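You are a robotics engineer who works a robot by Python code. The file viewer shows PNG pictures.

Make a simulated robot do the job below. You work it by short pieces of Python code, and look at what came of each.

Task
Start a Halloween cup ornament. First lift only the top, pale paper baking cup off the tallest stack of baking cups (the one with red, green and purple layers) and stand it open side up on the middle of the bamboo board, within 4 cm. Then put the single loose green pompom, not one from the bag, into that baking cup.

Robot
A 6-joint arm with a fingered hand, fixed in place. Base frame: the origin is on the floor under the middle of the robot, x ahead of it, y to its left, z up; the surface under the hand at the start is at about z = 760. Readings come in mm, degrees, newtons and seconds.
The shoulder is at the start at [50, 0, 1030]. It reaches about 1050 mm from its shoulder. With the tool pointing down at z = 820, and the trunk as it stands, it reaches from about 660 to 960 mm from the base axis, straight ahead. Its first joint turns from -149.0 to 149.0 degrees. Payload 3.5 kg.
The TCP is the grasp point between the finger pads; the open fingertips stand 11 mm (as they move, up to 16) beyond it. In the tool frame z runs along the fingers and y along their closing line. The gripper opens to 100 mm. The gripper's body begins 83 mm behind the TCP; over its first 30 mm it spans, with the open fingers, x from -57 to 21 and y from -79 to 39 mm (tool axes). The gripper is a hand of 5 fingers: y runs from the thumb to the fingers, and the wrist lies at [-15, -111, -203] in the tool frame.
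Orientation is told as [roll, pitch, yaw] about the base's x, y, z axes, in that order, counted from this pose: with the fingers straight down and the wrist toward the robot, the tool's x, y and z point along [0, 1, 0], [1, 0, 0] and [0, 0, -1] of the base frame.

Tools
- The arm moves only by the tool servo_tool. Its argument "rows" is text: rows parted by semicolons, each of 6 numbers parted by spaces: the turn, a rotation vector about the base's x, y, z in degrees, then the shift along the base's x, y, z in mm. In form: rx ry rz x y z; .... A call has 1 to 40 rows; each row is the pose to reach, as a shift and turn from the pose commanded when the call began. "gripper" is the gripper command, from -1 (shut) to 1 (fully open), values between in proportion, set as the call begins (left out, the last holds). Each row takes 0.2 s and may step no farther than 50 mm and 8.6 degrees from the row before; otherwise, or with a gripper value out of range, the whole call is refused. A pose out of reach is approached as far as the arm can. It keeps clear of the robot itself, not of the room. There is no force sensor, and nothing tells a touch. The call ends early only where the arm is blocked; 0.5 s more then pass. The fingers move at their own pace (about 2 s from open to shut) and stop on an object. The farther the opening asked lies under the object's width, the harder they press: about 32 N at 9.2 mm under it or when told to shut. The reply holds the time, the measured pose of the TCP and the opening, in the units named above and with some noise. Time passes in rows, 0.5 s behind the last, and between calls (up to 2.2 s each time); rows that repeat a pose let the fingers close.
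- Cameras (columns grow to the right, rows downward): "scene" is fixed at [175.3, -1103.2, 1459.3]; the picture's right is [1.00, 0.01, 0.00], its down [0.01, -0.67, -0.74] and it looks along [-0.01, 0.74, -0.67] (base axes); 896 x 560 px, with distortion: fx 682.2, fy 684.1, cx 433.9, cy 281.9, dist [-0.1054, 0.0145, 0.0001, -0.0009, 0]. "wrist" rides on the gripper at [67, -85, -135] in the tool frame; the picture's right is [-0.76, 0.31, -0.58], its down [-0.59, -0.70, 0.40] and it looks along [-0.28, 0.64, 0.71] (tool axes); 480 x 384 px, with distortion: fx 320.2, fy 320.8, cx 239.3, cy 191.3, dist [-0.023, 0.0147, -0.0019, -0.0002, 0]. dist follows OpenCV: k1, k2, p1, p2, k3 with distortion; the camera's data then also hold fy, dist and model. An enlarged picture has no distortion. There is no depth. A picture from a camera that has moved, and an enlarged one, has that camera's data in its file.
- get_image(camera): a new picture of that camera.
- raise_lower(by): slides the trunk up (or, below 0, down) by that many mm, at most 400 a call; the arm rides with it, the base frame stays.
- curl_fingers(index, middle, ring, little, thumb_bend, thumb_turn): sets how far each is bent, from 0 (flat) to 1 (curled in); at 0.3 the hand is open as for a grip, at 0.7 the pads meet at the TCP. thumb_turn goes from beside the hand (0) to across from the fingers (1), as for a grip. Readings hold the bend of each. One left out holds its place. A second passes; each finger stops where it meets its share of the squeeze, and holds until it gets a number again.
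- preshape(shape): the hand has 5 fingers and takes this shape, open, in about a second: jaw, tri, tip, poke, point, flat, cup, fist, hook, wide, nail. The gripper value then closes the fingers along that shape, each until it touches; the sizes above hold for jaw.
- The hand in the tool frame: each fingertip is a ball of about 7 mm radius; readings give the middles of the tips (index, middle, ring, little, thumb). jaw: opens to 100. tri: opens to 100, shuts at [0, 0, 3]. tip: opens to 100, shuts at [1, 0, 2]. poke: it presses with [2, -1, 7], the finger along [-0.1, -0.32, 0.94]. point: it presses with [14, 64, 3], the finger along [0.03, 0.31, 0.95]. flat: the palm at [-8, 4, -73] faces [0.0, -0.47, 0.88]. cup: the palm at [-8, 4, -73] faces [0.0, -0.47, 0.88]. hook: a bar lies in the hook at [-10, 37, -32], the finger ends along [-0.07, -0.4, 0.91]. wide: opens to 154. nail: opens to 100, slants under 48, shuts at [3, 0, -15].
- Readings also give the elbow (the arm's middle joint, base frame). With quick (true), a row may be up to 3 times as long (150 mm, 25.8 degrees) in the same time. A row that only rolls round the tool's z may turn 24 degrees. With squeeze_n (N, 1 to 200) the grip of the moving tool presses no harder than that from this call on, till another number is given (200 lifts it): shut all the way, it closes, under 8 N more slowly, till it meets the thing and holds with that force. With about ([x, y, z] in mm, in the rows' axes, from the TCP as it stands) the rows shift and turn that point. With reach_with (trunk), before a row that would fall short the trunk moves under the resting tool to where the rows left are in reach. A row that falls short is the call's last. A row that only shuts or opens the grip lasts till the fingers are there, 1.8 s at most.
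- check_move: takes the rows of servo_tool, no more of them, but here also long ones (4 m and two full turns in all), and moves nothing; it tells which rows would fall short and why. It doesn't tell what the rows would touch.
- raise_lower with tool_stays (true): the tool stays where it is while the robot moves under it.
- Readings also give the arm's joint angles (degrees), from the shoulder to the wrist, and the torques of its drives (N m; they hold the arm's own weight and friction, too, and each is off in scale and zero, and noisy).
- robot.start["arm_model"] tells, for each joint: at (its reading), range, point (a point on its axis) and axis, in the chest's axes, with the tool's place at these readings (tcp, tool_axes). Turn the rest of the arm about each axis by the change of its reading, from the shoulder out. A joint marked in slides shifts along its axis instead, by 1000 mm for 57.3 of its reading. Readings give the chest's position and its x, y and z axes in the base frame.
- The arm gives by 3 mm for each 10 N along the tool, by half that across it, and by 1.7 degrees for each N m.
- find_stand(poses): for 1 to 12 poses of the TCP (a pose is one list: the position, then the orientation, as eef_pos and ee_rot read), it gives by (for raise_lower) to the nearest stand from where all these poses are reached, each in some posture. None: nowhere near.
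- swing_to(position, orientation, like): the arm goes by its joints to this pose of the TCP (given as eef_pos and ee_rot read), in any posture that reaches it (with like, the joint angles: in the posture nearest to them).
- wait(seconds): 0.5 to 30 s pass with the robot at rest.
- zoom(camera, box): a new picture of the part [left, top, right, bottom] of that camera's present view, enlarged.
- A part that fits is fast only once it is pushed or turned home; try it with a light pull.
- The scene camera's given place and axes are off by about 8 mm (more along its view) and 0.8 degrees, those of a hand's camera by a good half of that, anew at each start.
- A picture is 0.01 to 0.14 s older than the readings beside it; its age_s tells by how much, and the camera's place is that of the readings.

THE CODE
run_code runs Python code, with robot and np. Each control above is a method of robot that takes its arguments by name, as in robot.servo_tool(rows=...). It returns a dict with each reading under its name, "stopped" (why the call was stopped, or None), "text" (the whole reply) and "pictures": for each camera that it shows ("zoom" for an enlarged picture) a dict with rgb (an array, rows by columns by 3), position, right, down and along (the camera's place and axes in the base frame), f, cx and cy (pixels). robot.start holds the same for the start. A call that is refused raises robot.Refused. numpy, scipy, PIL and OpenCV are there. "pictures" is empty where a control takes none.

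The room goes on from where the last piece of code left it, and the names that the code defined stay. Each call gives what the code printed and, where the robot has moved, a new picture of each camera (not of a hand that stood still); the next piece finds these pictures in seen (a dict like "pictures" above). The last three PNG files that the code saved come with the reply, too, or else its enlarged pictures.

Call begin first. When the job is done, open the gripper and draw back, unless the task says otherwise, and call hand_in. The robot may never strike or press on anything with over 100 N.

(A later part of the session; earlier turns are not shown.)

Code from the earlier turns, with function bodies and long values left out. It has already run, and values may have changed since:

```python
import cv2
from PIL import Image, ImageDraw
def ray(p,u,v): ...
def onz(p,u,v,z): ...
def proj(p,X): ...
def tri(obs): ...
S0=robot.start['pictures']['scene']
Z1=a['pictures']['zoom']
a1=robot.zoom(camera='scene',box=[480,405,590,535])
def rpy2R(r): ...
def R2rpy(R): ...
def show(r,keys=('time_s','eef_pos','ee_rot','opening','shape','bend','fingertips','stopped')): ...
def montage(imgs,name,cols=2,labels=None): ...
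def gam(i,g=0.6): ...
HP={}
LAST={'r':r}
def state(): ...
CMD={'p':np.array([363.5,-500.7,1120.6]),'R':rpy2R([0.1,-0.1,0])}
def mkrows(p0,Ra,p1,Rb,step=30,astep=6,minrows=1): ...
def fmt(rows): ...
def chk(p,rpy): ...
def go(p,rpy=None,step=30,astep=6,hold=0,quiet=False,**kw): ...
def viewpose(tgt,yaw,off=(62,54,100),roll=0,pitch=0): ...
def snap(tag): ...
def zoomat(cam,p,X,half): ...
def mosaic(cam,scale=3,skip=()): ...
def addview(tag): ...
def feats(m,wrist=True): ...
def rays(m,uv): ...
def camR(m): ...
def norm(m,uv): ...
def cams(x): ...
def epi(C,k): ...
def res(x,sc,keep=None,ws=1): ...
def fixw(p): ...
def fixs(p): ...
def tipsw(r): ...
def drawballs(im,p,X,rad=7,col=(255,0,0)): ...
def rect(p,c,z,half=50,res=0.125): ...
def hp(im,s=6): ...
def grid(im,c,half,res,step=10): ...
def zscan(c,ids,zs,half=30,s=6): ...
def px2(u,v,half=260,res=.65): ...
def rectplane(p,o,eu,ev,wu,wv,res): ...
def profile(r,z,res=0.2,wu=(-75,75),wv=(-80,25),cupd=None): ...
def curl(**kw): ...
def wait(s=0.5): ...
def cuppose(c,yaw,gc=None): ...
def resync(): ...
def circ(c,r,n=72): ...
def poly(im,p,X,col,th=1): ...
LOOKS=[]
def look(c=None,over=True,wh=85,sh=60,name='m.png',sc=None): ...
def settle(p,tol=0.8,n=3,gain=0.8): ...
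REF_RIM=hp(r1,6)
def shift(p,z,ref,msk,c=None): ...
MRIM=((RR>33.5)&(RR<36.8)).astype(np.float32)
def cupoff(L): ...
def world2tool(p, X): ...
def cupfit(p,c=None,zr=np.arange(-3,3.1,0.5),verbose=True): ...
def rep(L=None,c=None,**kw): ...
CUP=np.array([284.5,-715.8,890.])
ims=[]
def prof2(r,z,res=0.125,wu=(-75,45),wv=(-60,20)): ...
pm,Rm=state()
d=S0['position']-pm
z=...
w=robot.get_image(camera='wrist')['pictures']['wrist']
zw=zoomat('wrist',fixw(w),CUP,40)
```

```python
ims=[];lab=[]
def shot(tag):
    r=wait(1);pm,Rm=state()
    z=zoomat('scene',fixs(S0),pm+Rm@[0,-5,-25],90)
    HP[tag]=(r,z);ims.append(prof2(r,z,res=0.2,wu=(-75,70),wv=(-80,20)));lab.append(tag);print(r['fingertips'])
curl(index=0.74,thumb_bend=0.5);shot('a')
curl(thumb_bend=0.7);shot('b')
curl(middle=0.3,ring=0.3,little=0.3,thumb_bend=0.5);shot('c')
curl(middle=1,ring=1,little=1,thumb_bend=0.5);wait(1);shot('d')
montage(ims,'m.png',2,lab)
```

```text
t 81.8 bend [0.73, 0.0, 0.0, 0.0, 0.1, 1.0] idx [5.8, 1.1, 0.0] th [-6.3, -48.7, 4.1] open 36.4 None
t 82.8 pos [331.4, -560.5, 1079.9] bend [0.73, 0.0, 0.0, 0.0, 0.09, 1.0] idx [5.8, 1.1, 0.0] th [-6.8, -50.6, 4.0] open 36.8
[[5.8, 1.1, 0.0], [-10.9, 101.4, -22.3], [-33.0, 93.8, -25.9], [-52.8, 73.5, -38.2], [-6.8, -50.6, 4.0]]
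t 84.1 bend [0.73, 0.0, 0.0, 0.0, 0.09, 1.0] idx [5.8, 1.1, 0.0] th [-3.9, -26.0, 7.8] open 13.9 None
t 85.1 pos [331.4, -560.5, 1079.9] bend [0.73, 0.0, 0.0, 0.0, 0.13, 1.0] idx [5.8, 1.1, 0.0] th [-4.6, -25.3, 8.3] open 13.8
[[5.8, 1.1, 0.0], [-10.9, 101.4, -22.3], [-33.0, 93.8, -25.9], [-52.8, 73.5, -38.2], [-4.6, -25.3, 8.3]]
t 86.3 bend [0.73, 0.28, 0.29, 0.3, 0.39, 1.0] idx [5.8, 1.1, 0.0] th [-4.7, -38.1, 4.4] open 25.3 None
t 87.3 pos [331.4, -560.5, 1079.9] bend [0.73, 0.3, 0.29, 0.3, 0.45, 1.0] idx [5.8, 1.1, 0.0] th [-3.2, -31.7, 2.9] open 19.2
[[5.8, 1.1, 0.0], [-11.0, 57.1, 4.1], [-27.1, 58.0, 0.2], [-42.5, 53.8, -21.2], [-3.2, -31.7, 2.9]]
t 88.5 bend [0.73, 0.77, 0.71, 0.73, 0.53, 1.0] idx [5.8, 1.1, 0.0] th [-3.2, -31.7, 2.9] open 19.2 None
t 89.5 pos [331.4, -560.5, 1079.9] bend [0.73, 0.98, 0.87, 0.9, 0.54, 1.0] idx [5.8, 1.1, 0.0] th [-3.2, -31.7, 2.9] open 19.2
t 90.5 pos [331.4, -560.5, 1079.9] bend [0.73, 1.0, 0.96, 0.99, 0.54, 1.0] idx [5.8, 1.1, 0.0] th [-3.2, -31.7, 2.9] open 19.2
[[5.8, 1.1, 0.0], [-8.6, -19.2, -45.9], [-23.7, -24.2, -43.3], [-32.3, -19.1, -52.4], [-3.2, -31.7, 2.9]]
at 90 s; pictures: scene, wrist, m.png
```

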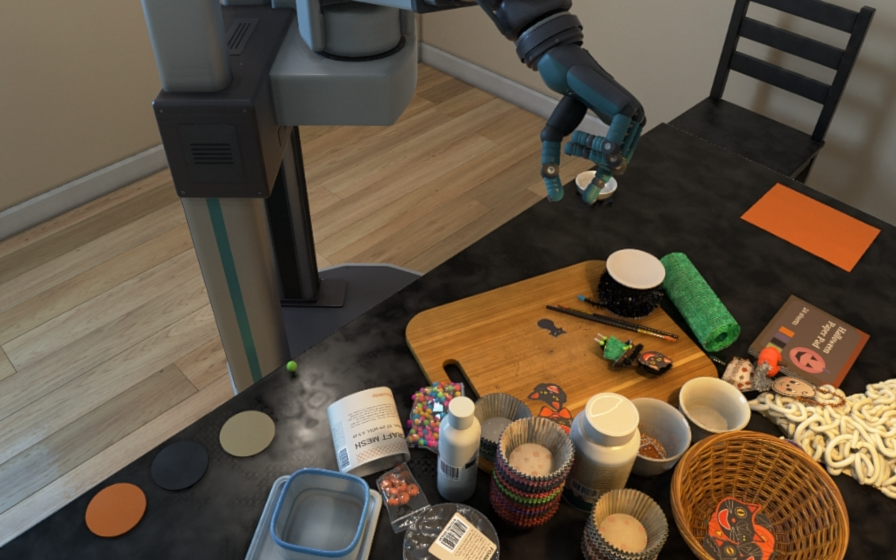

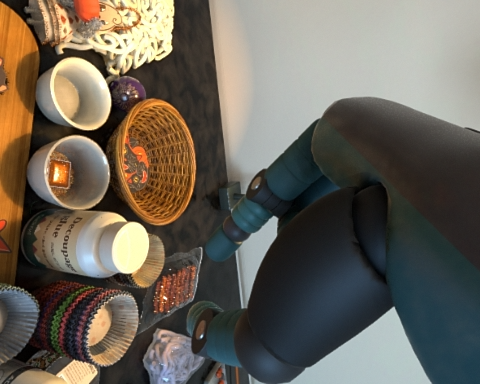

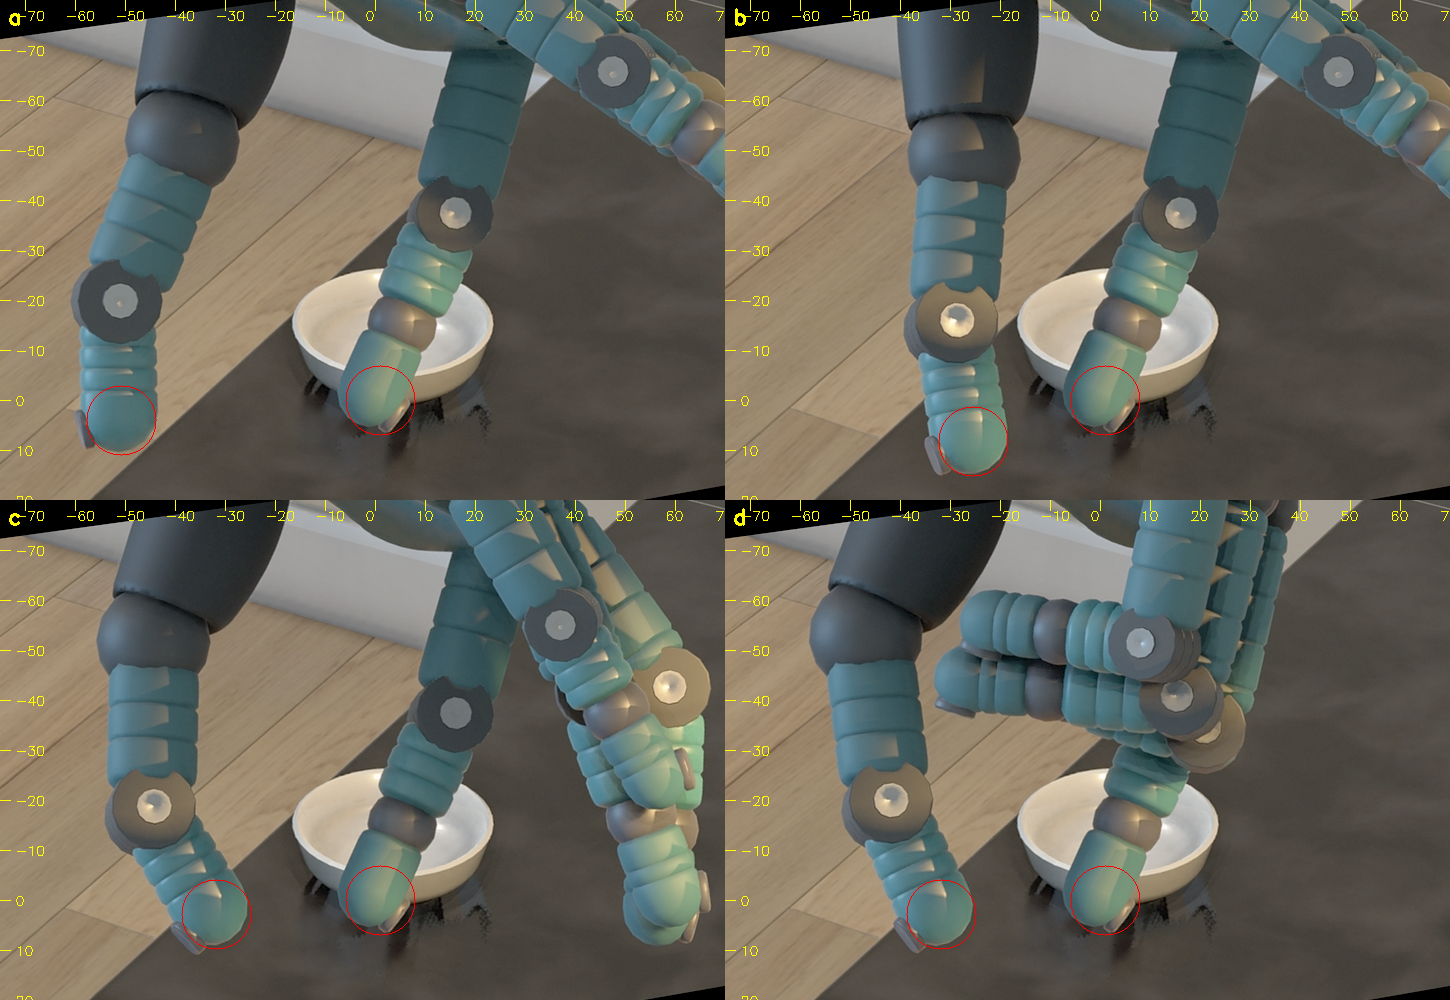

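```python
ims=[];lab=[]
curl(index=0.765,thumb_bend=0.53);shot('ins')
curl(index=0.75,thumb_bend=0.47);shot('grip')
curl(index=0.765,thumb_bend=0.53);wait()
for im in ims:
    P=lambda y,z_:(int((y+75)/.2),int((z_+80)/.2))
    for s in(-1,1): cv2.line(im,P(-19.5+s*34.3,-17.5),P(-19.5+s*24,13.5),(255,255,255),1)
montage(ims,'m2.png',2,lab)
GC=np.array([1.5,-19.3,-17.5])
p,o=cuppose(CUP+[0,0,130],-45);go(p,o)
p,o=cuppose(CUP+[0,0,36],-45);go(p,o,step=15,hold=2);wait()
look(wh=100);rep()
```

```text
t 91.4 bend [0.76, 1.0, 0.99, 1.0, 0.58, 1.0] idx [5.4, -2.2, -3.2] th [-3.3, -28.7, 3.4] open 12.6 None
t 92.4 pos [331.4, -560.5, 1079.9] bend [0.76, 1.0, 0.99, 1.0, 0.58, 1.0] idx [5.4, -2.2, -3.2] th [-3.3, -28.7, 3.4] open 12.6
[[5.4, -2.2, -3.2], [-8.6, -19.2, -45.9], [-23.2, -21.3, -48.2], [-31.8, -20.0, -55.3], [-3.3, -28.7, 3.4]]
t 93.3 bend [0.75, 1.0, 0.99, 1.0, 0.47, 1.0] idx [6.3, -1.1, -2.2] th [-4.7, -35.2, 2.5] open 21.2 None
t 94.3 pos [331.4, -560.5, 1079.9] bend [0.75, 1.0, 0.99, 1.0, 0.47, 1.0] idx [6.3, -1.1, -2.2] th [-4.7, -35.2, 2.5] open 21.2
[[6.3, -1.1, -2.2], [-8.6, -19.2, -45.9], [-23.2, -21.3, -48.2], [-31.8, -20.0, -55.3], [-4.7, -35.2, 2.5]]
t 95.2 bend [0.76, 1.0, 0.99, 1.0, 0.58, 1.0] idx [6.3, -2.2, -3.5] th [-2.4, -27.9, 3.0] open 12.6 None
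t 95.7 pos [331.4, -560.5, 1079.9] bend [0.76, 1.0, 0.99, 1.0, 0.58, 1.0] idx [6.3, -2.2, -3.5] th [-2.4, -27.9, 3.0] open 12.6
t 97.9 pos [298.1, -731.6, 1004.0] rot [0.0, -0.1, -45.2] open 12.6 err [ 1.  -1.1  1.5] 0.22 stopped None
t 99.9 pos [296.2, -731.9, 908.4] rot [-0.1, -0.1, -45.1] open 12.6 err [-0.9 -1.4 -0.1] 0.17 stopped None
t 100.4 pos [296.2, -732.0, 908.5] bend [0.76, 1.0, 0.99, 1.0, 0.58, 1.0] idx [6.3, -2.2, -3.5] th [-2.4, -27.9, 3.0] open 12.6
wrist: rim [ 284.   -715.05  890.  ] 0.48 floor [ 284.12 -715.17  859.3 ] 0.7 | rim in tool [  2.49 -19.81  19.65] floor in tool [  2.53 -19.66  50.35]
scene rim shift [-0.12  0.12] 0.25
at 100 s; pictures: scene, wrist, m2.png, m.png
```

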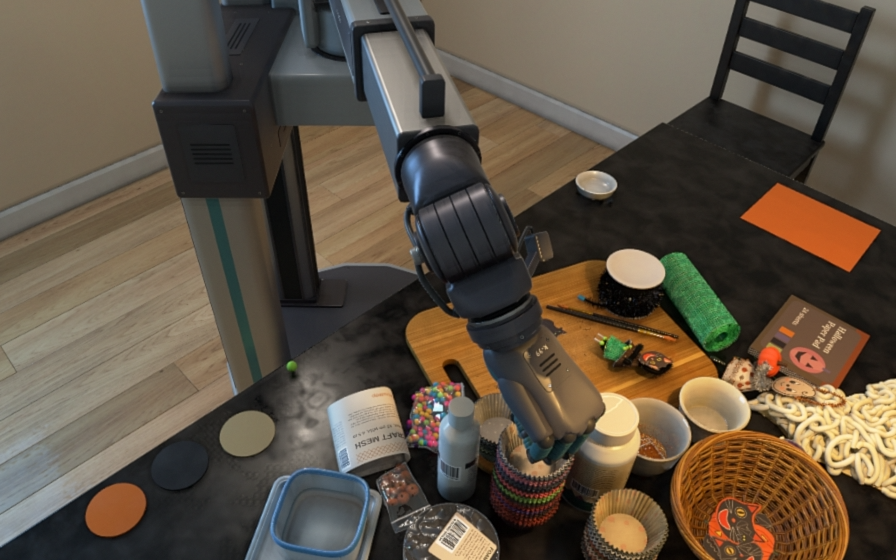

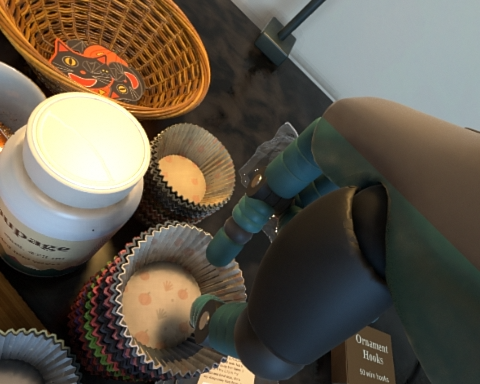

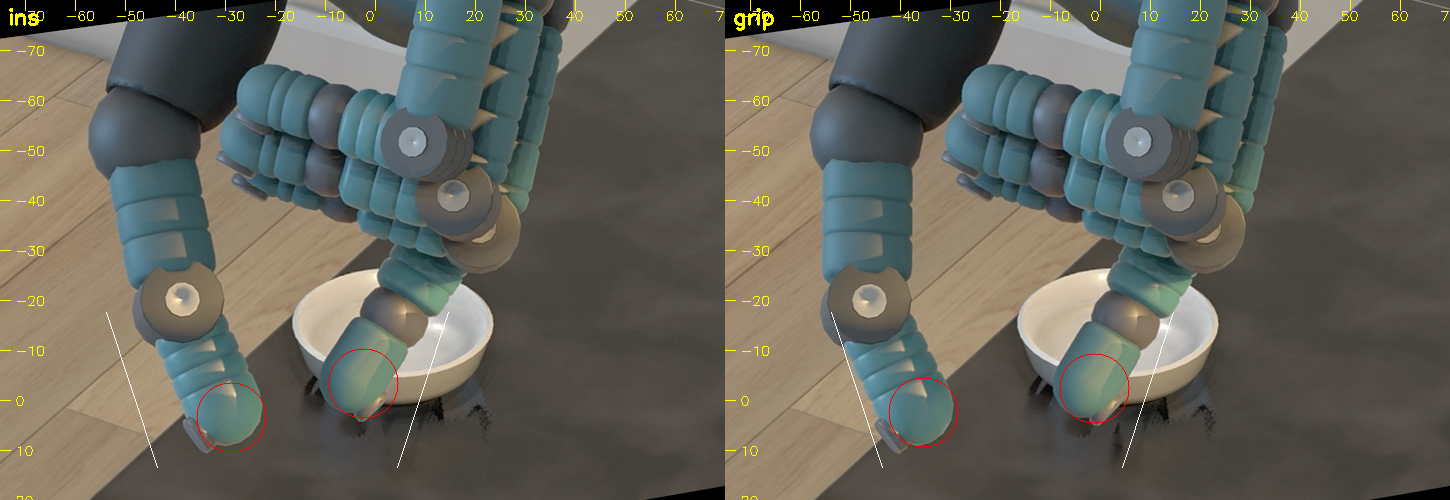

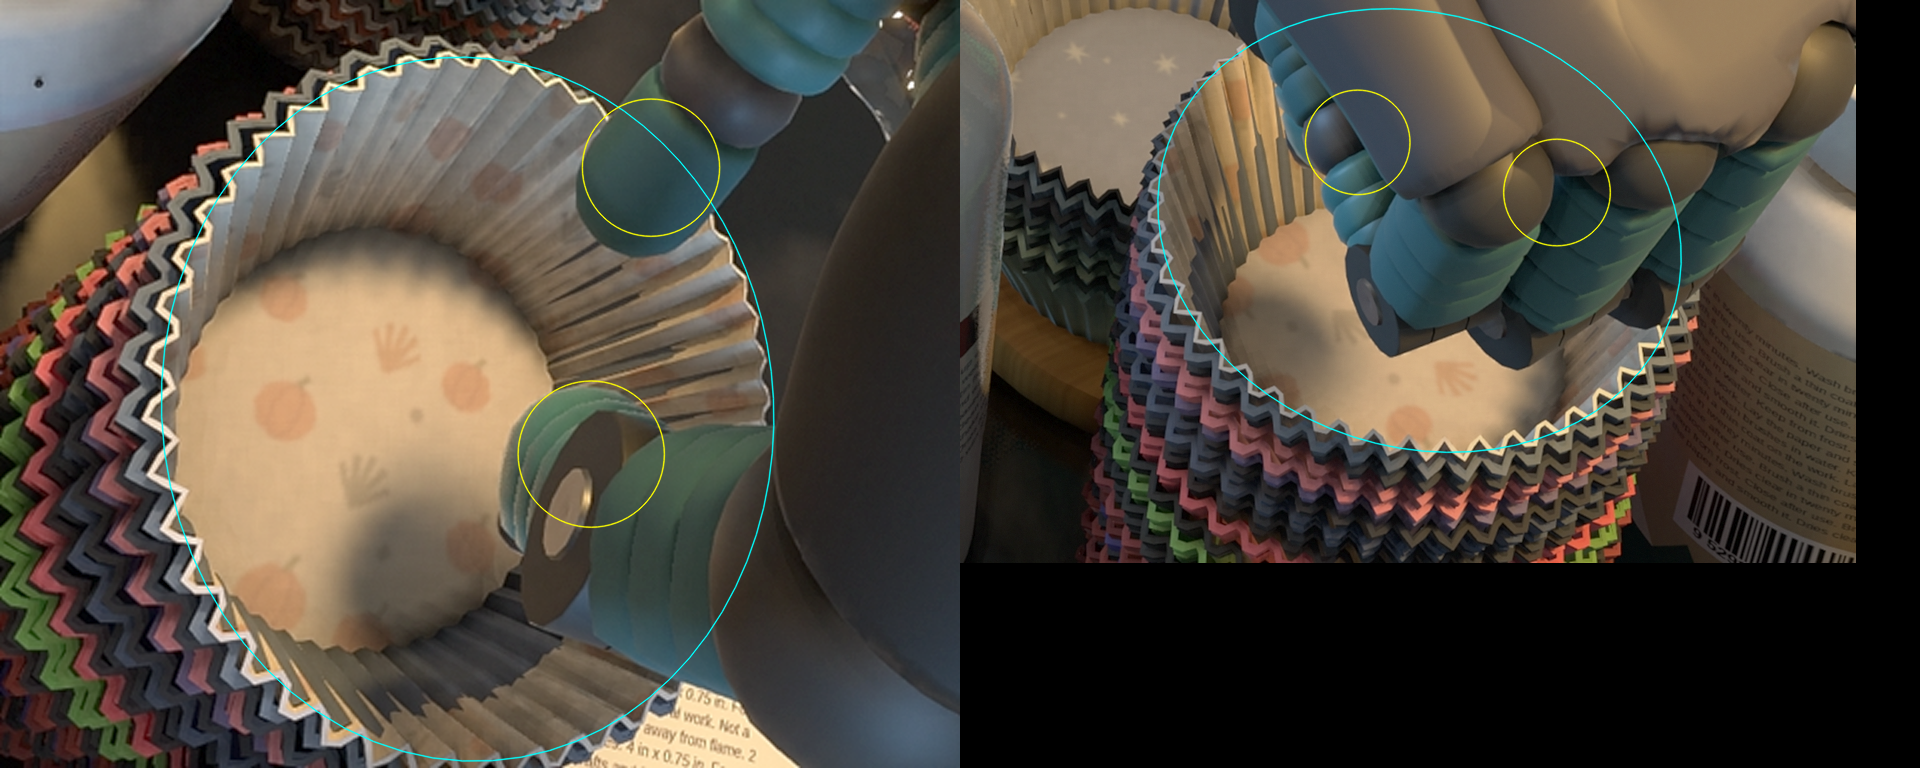

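```python
def tool_err(L,target):
    p=fixw(L[1]);X,q,Xf,qf=cupfit(p);t=world2tool(p,X)
    print('rim in tool',t,'world',X,round(q,2));return CMD['R']@(t-np.array(target))
go(CMD['p']+[0.6,0.9,-24],step=4,hold=2);wait()
look(wh=105,name='m1.png',over=False)
e=tool_err(LOOKS[-1],GC);print(e)
if np.linalg.norm(e[:2])<2.5:
    go(CMD['p']+[e[0]*.7,e[1]*.7,e[2]+0.5],step=2.5,hold=2);wait()
    look(wh=105,name='m2.png',over=False);print(tool_err(LOOKS[-1],GC));rep()
```

```text
t 102.3 pos [296.9, -730.9, 885.8] rot [-0.1, -0.1, -45.1] open 12.6 err [-0.8 -1.3  1.3] 0.17 stopped None
t 102.8 pos [296.8, -730.9, 885.8] bend [0.76, 1.0, 0.99, 1.0, 0.58, 1.0] idx [6.3, -2.2, -3.5] th [-2.4, -27.9, 3.0] open 12.6
rim in tool [  0.97 -20.04  -3.94] world [ 284.25 -715.3   890.  ] 0.38
[ -0.9    0.15 -13.56]
t 104.5 pos [295.9, -730.3, 872.4] rot [0.0, -0.1, -45.1] open 12.6 err [-1.2 -0.8  1. ] 0.14 stopped None
t 105.0 pos [295.9, -730.3, 872.6] bend [0.76, 1.0, 0.99, 1.0, 0.58, 1.0] idx [6.3, -2.2, -3.5] th [-2.4, -27.9, 3.0] open 12.6
rim in tool [  1.77 -18.8  -16.66] world [ 284.5  -714.67  889.5 ] 0.31
[ 0.55 -0.16 -0.84]
wrist: rim [ 284.5  -714.67  889.5 ] 0.31 floor [ 284.75 -714.67  858.8 ] 0.27 | rim in tool [  1.77 -18.8  -16.66] floor in tool [  1.95 -18.64  14.04]
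scene rim shift [ 0.12 -0.12] 0.11
at 105 s; pictures: scene, wrist, m1.png, m2.png
```

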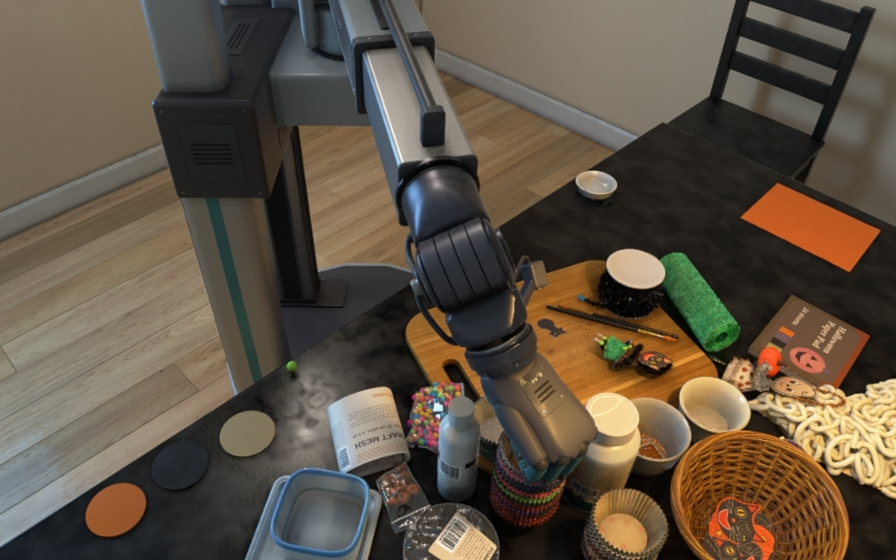

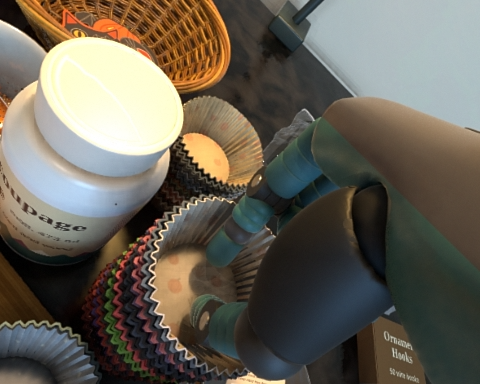

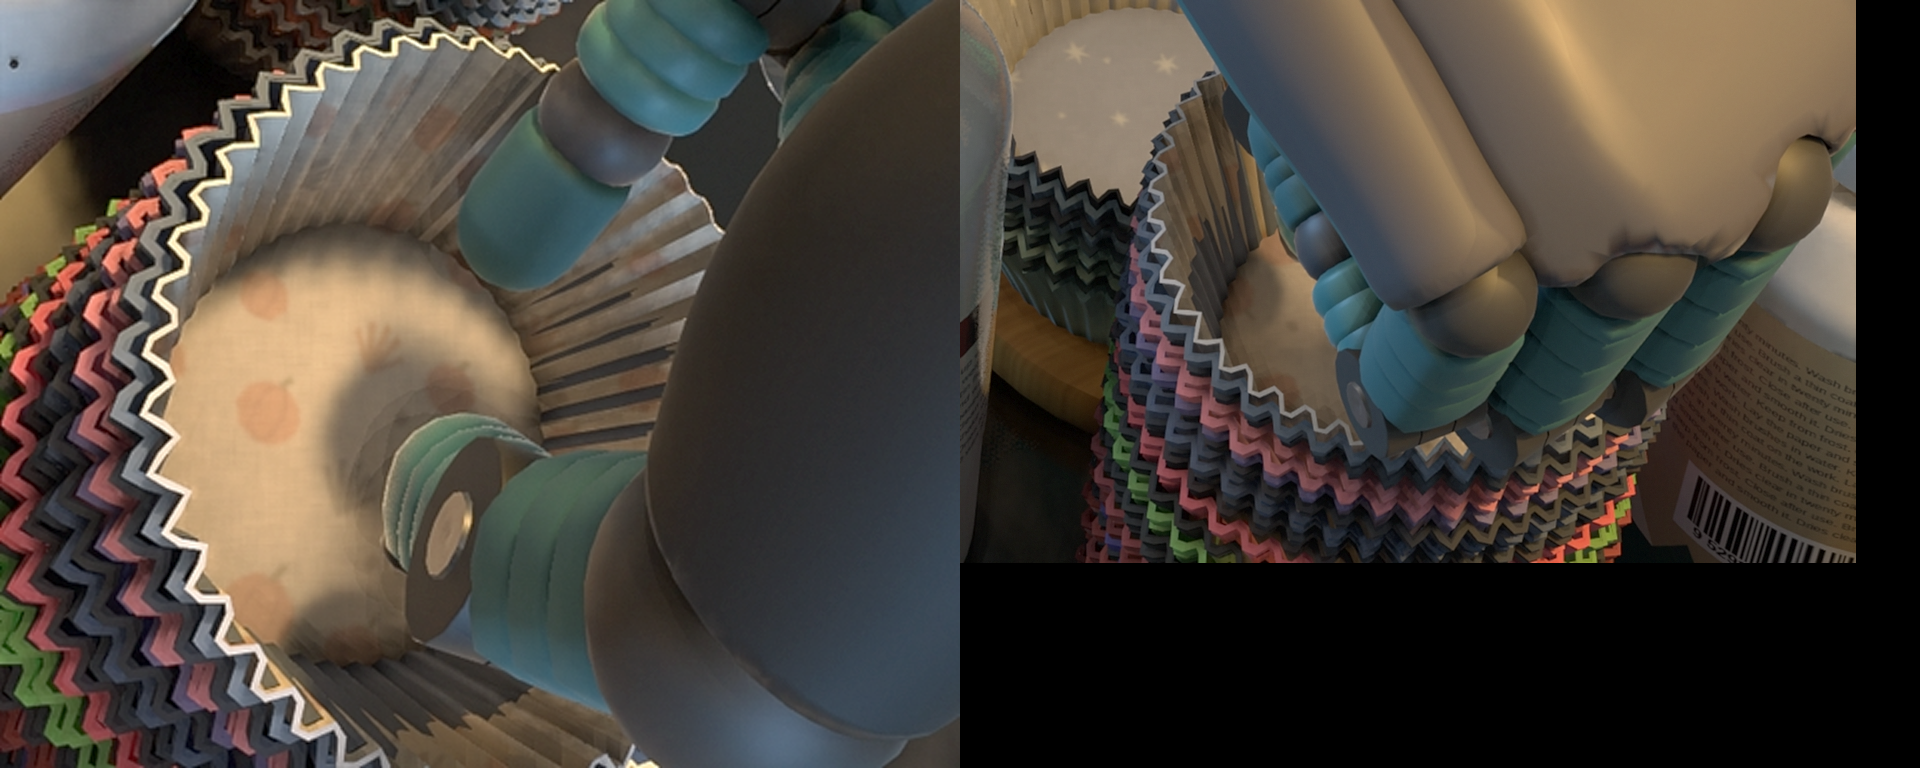

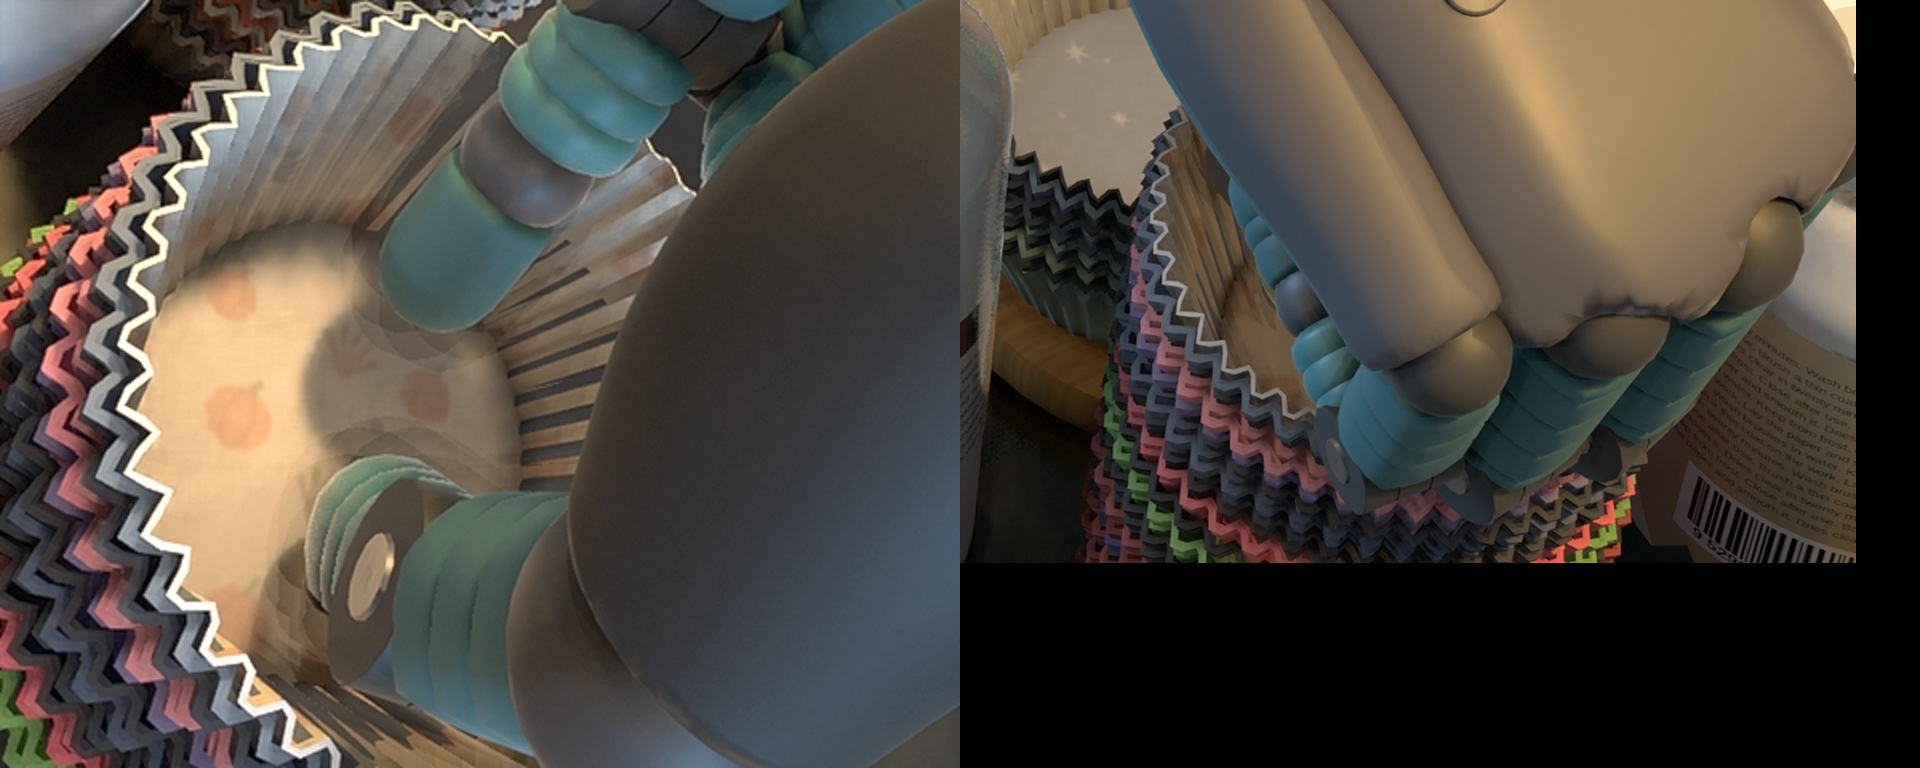

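```python
for k,t_ in enumerate((0.495,0.47)):
    curl(thumb_bend=t_);wait()
    look(wh=105,name=f'm{k}.png',over=False);rep()
```

```text
t 106.3 bend [0.77, 1.0, 0.99, 1.0, 0.46, 1.0] idx [5.0, -5.2, -4.7] th [-3.4, -31.9, 2.2] open 13.6 None
t 106.8 pos [296.3, -730.2, 873.4] bend [0.77, 1.0, 0.99, 1.0, 0.47, 1.0] idx [5.6, -6.5, -4.0] th [-2.4, -33.7, 2.0] open 15.0
wrist: rim [ 276.75 -709.42  892.  ] 0.11 floor [ 278.   -708.92  861.3 ] 0.28 | rim in tool [ -0.1  -27.91 -19.07] floor in tool [  1.14 -27.4   11.63]
scene rim shift [-4.88  4.88] 0.06
t 109.8 bend [0.79, 1.0, 0.99, 1.0, 0.35, 1.0] idx [4.9, -8.6, -6.2] th [-5.3, -41.0, 2.9] open 20.1 None
t 110.3 pos [296.6, -730.2, 873.7] bend [0.79, 1.0, 0.99, 1.0, 0.35, 1.0] idx [4.9, -8.6, -6.2] th [-5.3, -41.0, 2.9] open 20.1
wrist: rim [ 276.5 -710.3  890.5] 0.09 floor [ 278.38 -708.42  859.8 ] 0.29 | rim in tool [ -0.7  -27.78 -15.47] floor in tool [  1.93 -27.87  15.23]
scene rim shift [-9.75 -3.5 ] 0.06
at 110 s; pictures: scene, wrist, m0.png, m1.png
```

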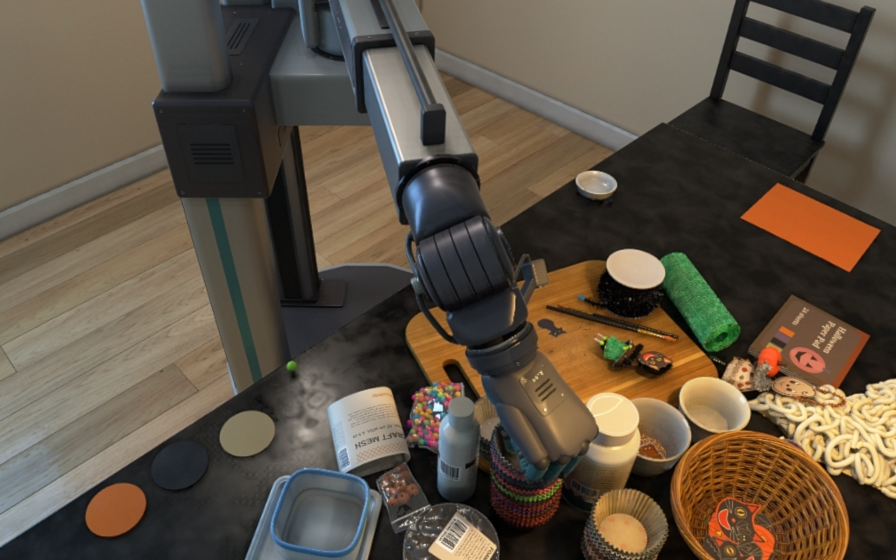

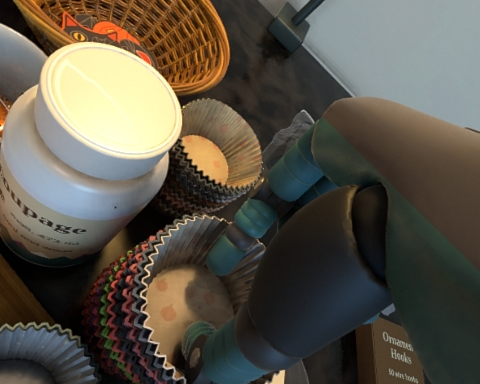

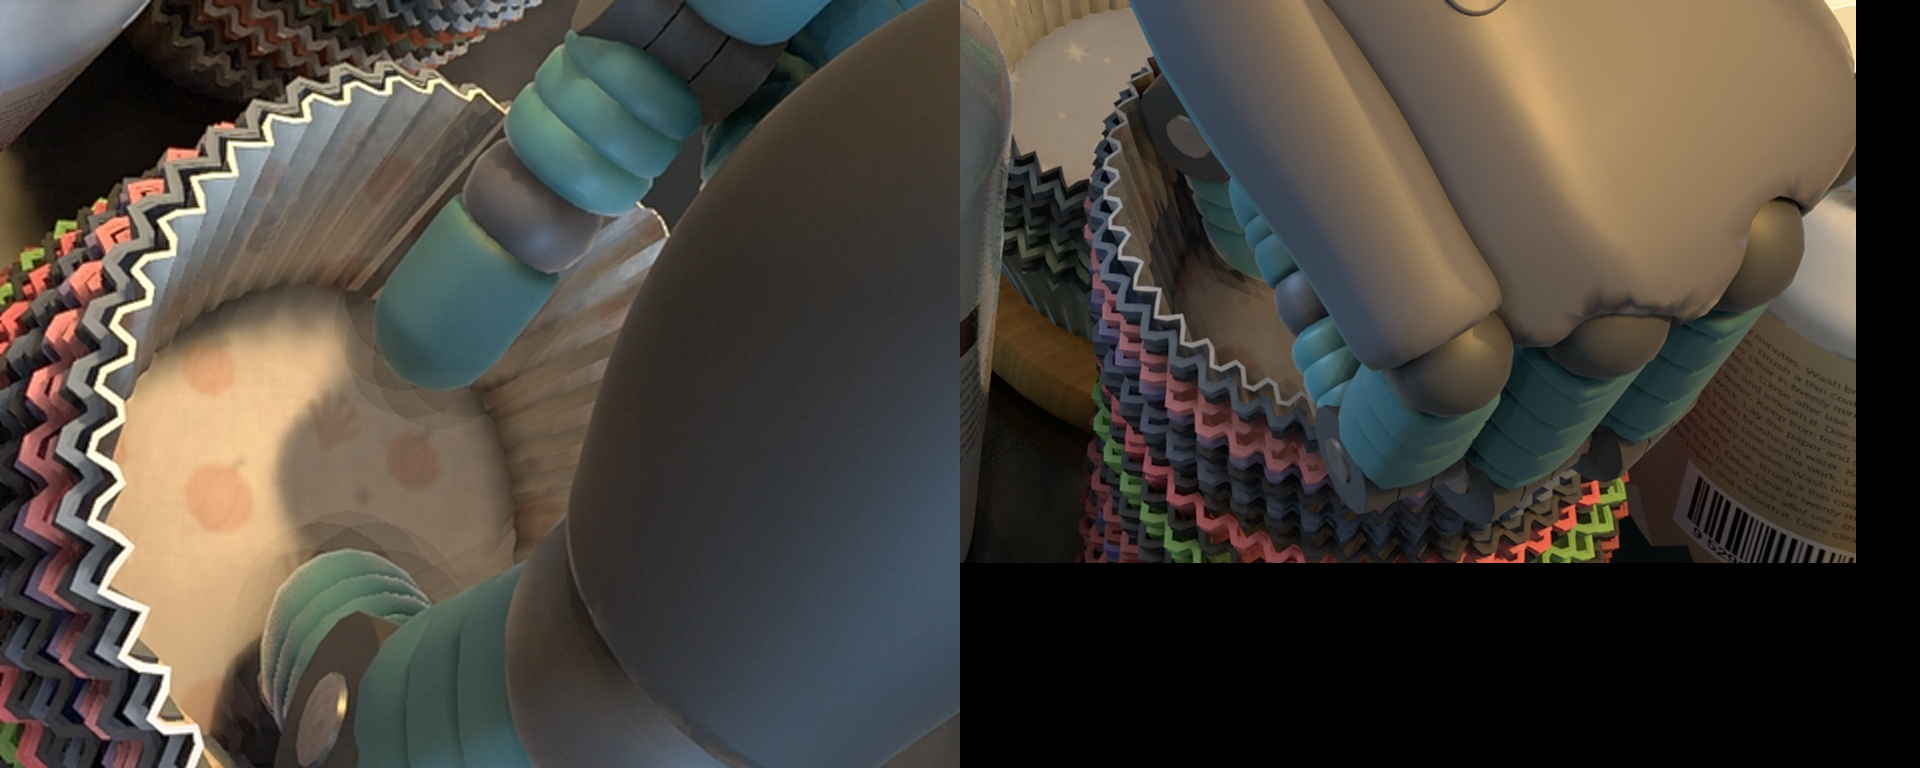

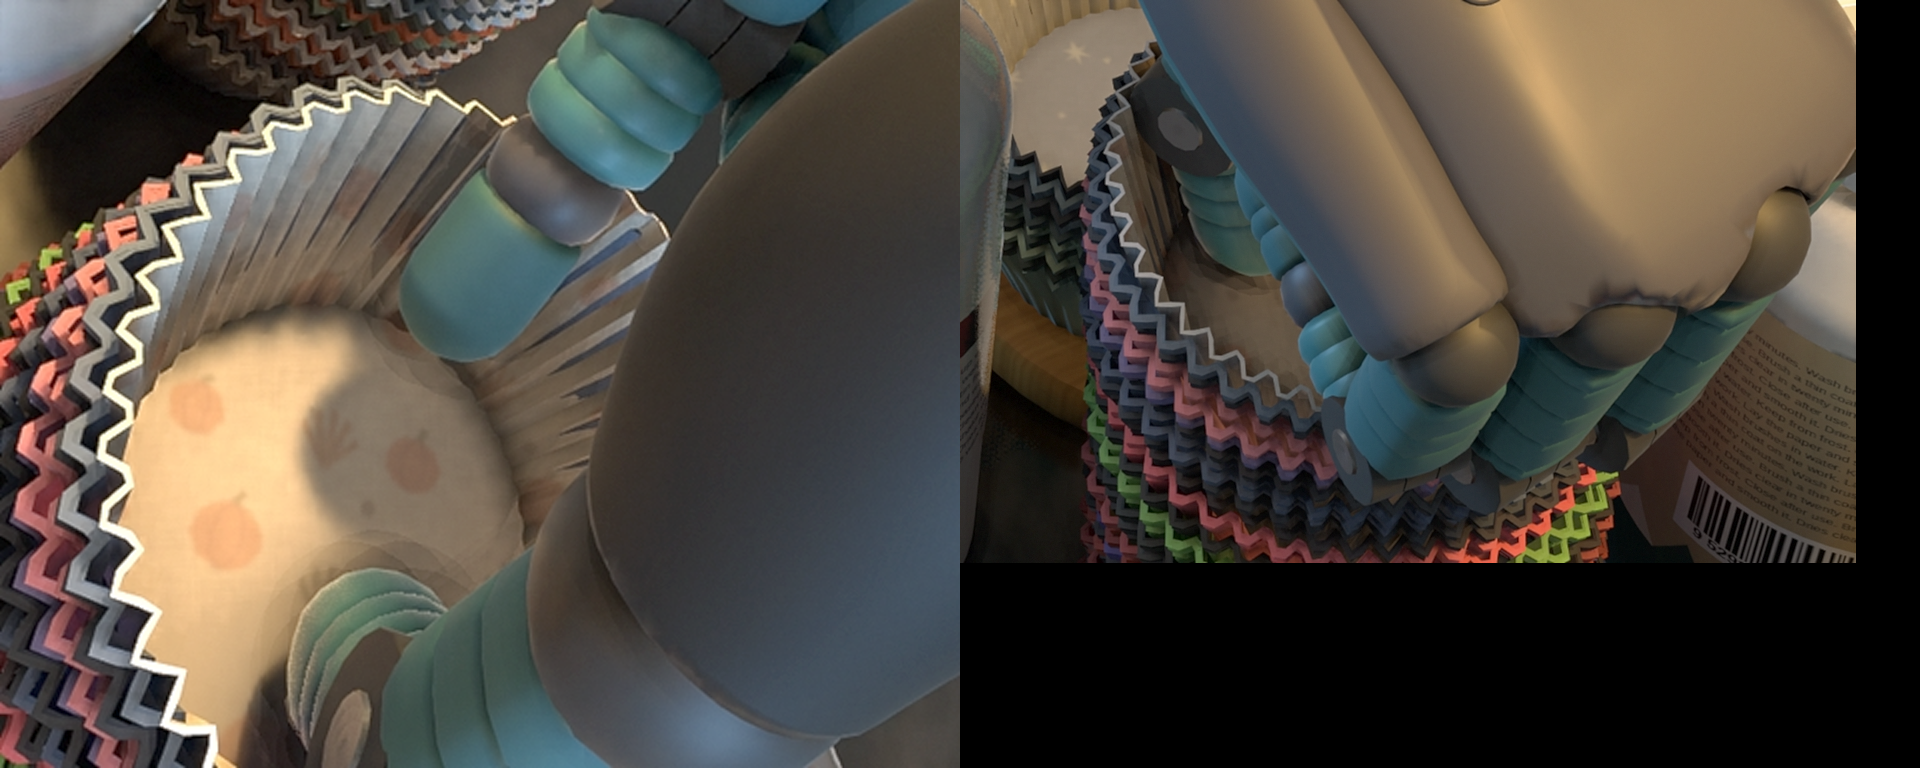

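```python
go(CMD['p']+[6.0,-5.8,0.5],step=2,hold=1);wait()
look(wh=105,name='m0.png',over=False);rep()
go(CMD['p']+[0,0,7],step=2,hold=0);wait()
look(wh=105,name='m1.png',over=False);rep(c=CUP+[0,0,3],zr=np.arange(-6,6.1,.5))
```

```text
t 111.6 pos [303.0, -736.3, 875.8] rot [-0.1, 0.0, -45.2] open 20.6 err [-0.1 -1.   3.9] 0.22 stopped None
t 112.1 pos [303.0, -736.3, 875.9] bend [0.79, 1.0, 0.99, 1.0, 0.35, 1.0] idx [4.9, -8.6, -6.2] th [-5.3, -41.0, 2.9] open 20.6
wrist: rim [ 282.12 -717.05  892.5 ] 0.09 floor [ 283.88 -714.17  861.8 ] 0.3 | rim in tool [ -0.65 -28.18 -16.57] floor in tool [  2.64 -29.01  14.12]
scene rim shift [-8.5  -5.62] 0.05
t 113.2 pos [302.5, -736.5, 881.1] rot [-0.1, 0.0, -45.1] open 31.4 err [-0.6 -1.2  2.2] 0.14 stopped None
t 113.8 pos [302.6, -736.5, 881.1] bend [0.76, 1.0, 0.99, 1.0, 0.19, 1.0] idx [4.4, -2.7, -2.6] th [-5.4, -48.1, -0.4] open 31.5
wrist: rim [ 281.88 -716.17  888.  ] 0.1 floor [ 282.5  -717.42  857.3 ] 0.32 | rim in tool [  0.57 -28.86  -6.63] floor in tool [  0.18 -27.56  24.07]
scene rim shift [-0.75 -1.62] 0.06
at 114 s; pictures: scene, wrist, m0.png, m1.png
```

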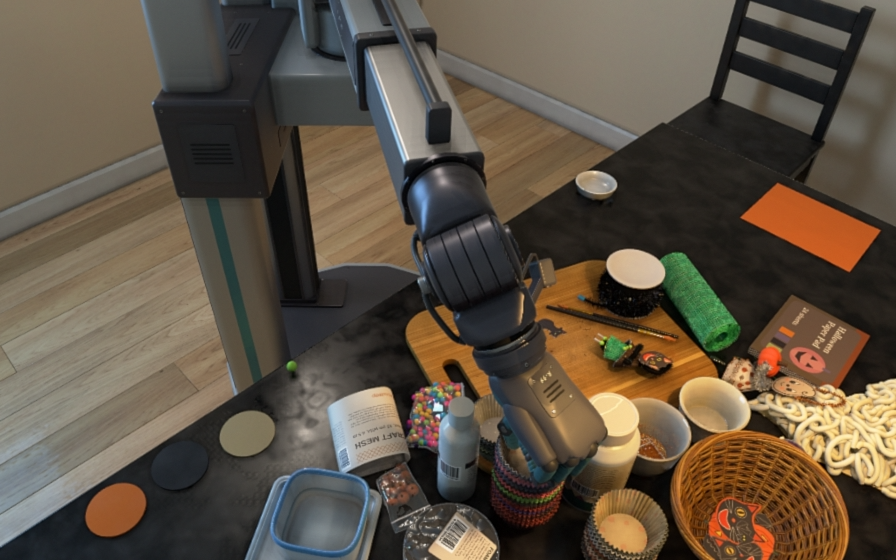

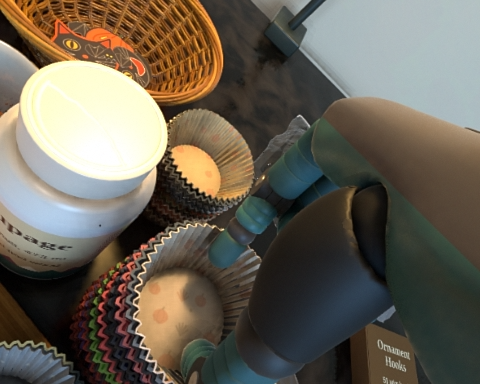

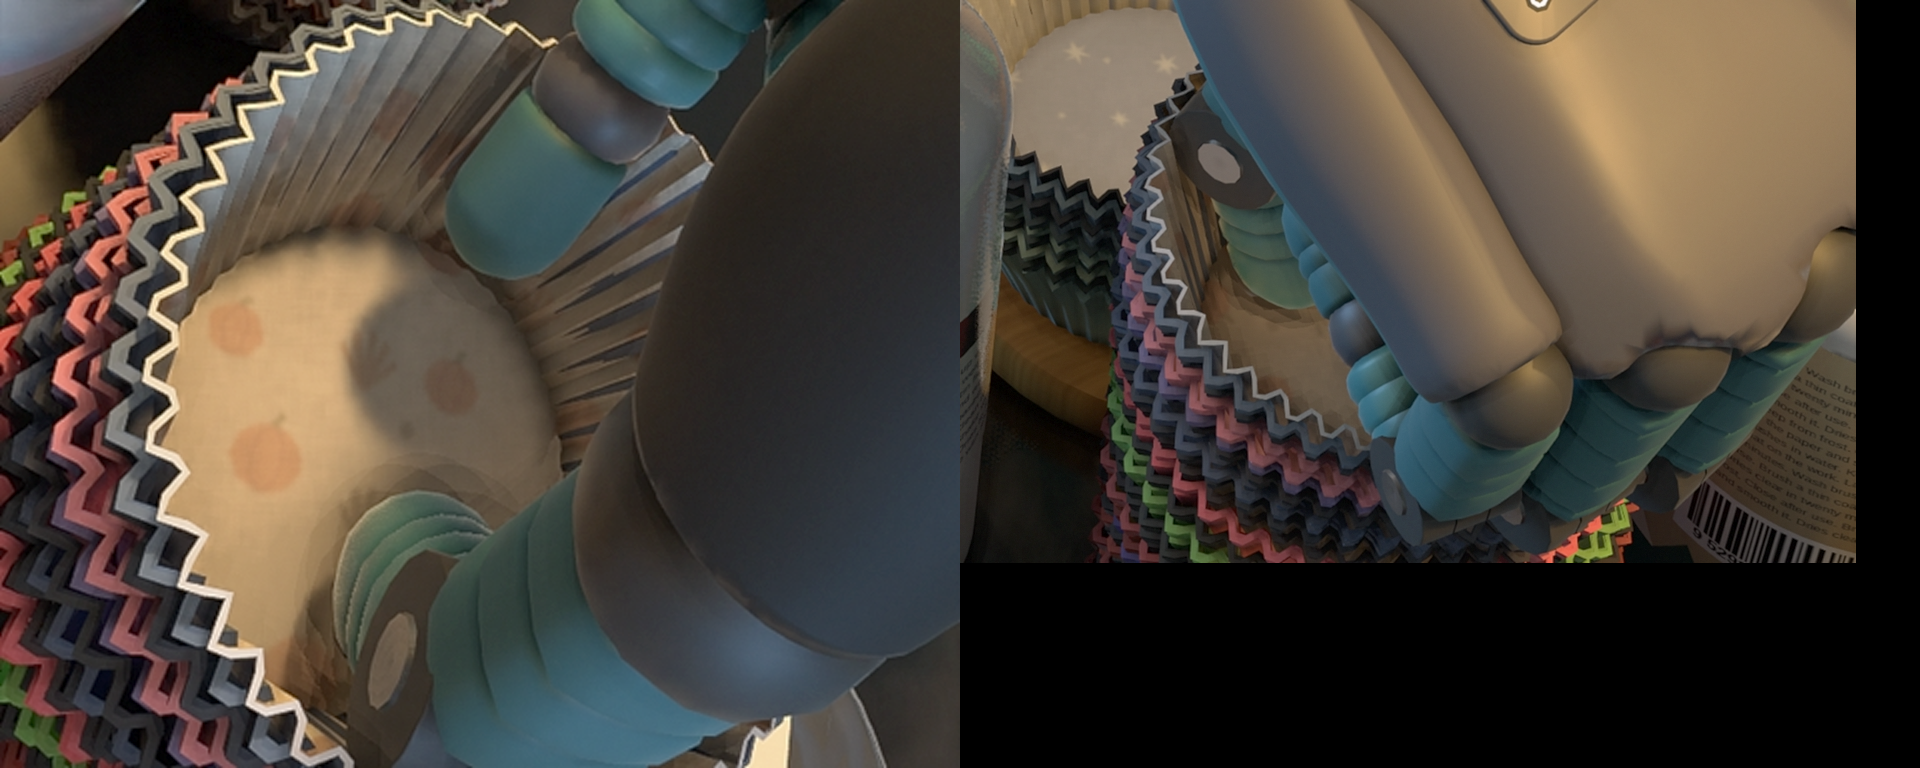

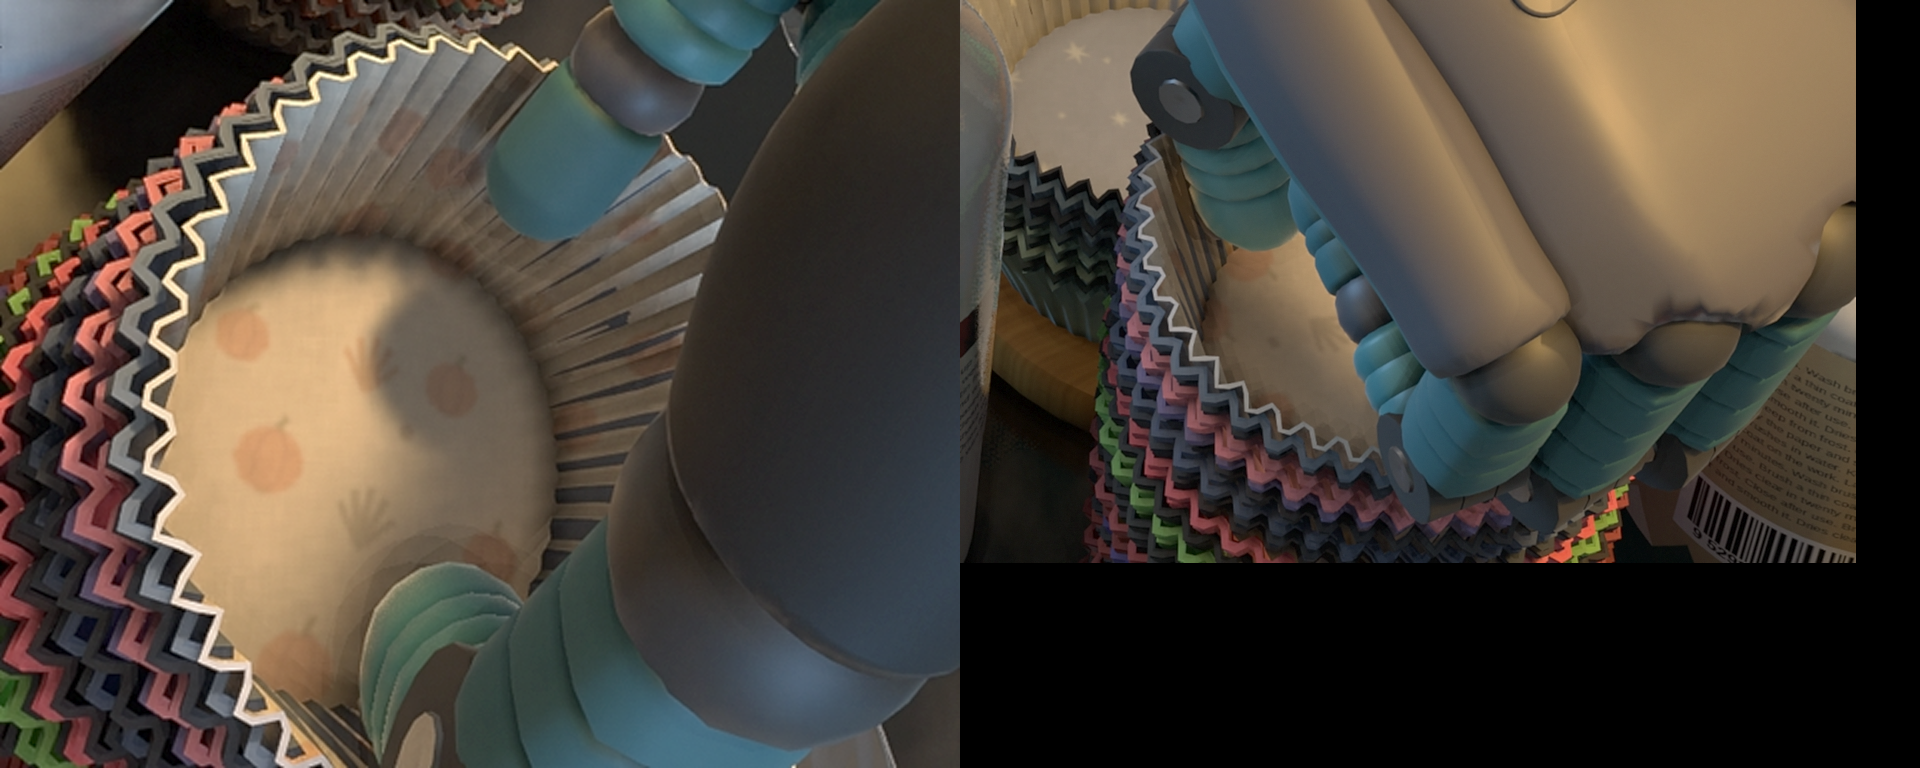

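```python
curl(index=0.77,thumb_bend=0.52);wait()
go(CMD['p']+[0,0,30],step=5)
go(CMD['p']+[0,0,90],step=20)
go([330,-560,1080],[-35,0,-15],hold=1)
z=robot.zoom(camera='scene',box=[480,405,590,535])['pictures']['zoom']
zb=robot.zoom(camera='scene',box=[440,380,640,540])['pictures']['zoom']
montage([a1['pictures']['zoom']['rgb'],z['rgb'],Z1['rgb'],zb['rgb']],'m.png',2)
```

```text
t 115.0 bend [0.77, 1.0, 0.99, 1.0, 0.31, 1.0] idx [5.2, -4.1, -3.3] th [-5.9, -48.8, 3.7] open 31.8 None
t 115.5 pos [303.3, -737.1, 882.5] bend [0.77, 1.0, 0.99, 1.0, 0.31, 1.0] idx [5.0, -3.2, -3.9] th [-6.6, -47.9, 4.0] open 31.9
t 117.1 pos [302.3, -735.3, 909.7] rot [-0.1, -0.1, -45.2] open 35.3 err [-0.8  0.   0.8] 0.25 stopped None
t 118.5 pos [303.5, -736.9, 1000.9] rot [-0.2, -0.1, -45.2] open 35.2 err [ 0.4 -1.6  2. ] 0.3 stopped None
t 120.6 pos [328.4, -558.6, 1082.0] rot [-35.2, 0.1, -15.2] open 35.2 err [-1.6  1.4  2. ] 0.3 stopped None
at 121 s; pictures: scene, wrist, m.png
```

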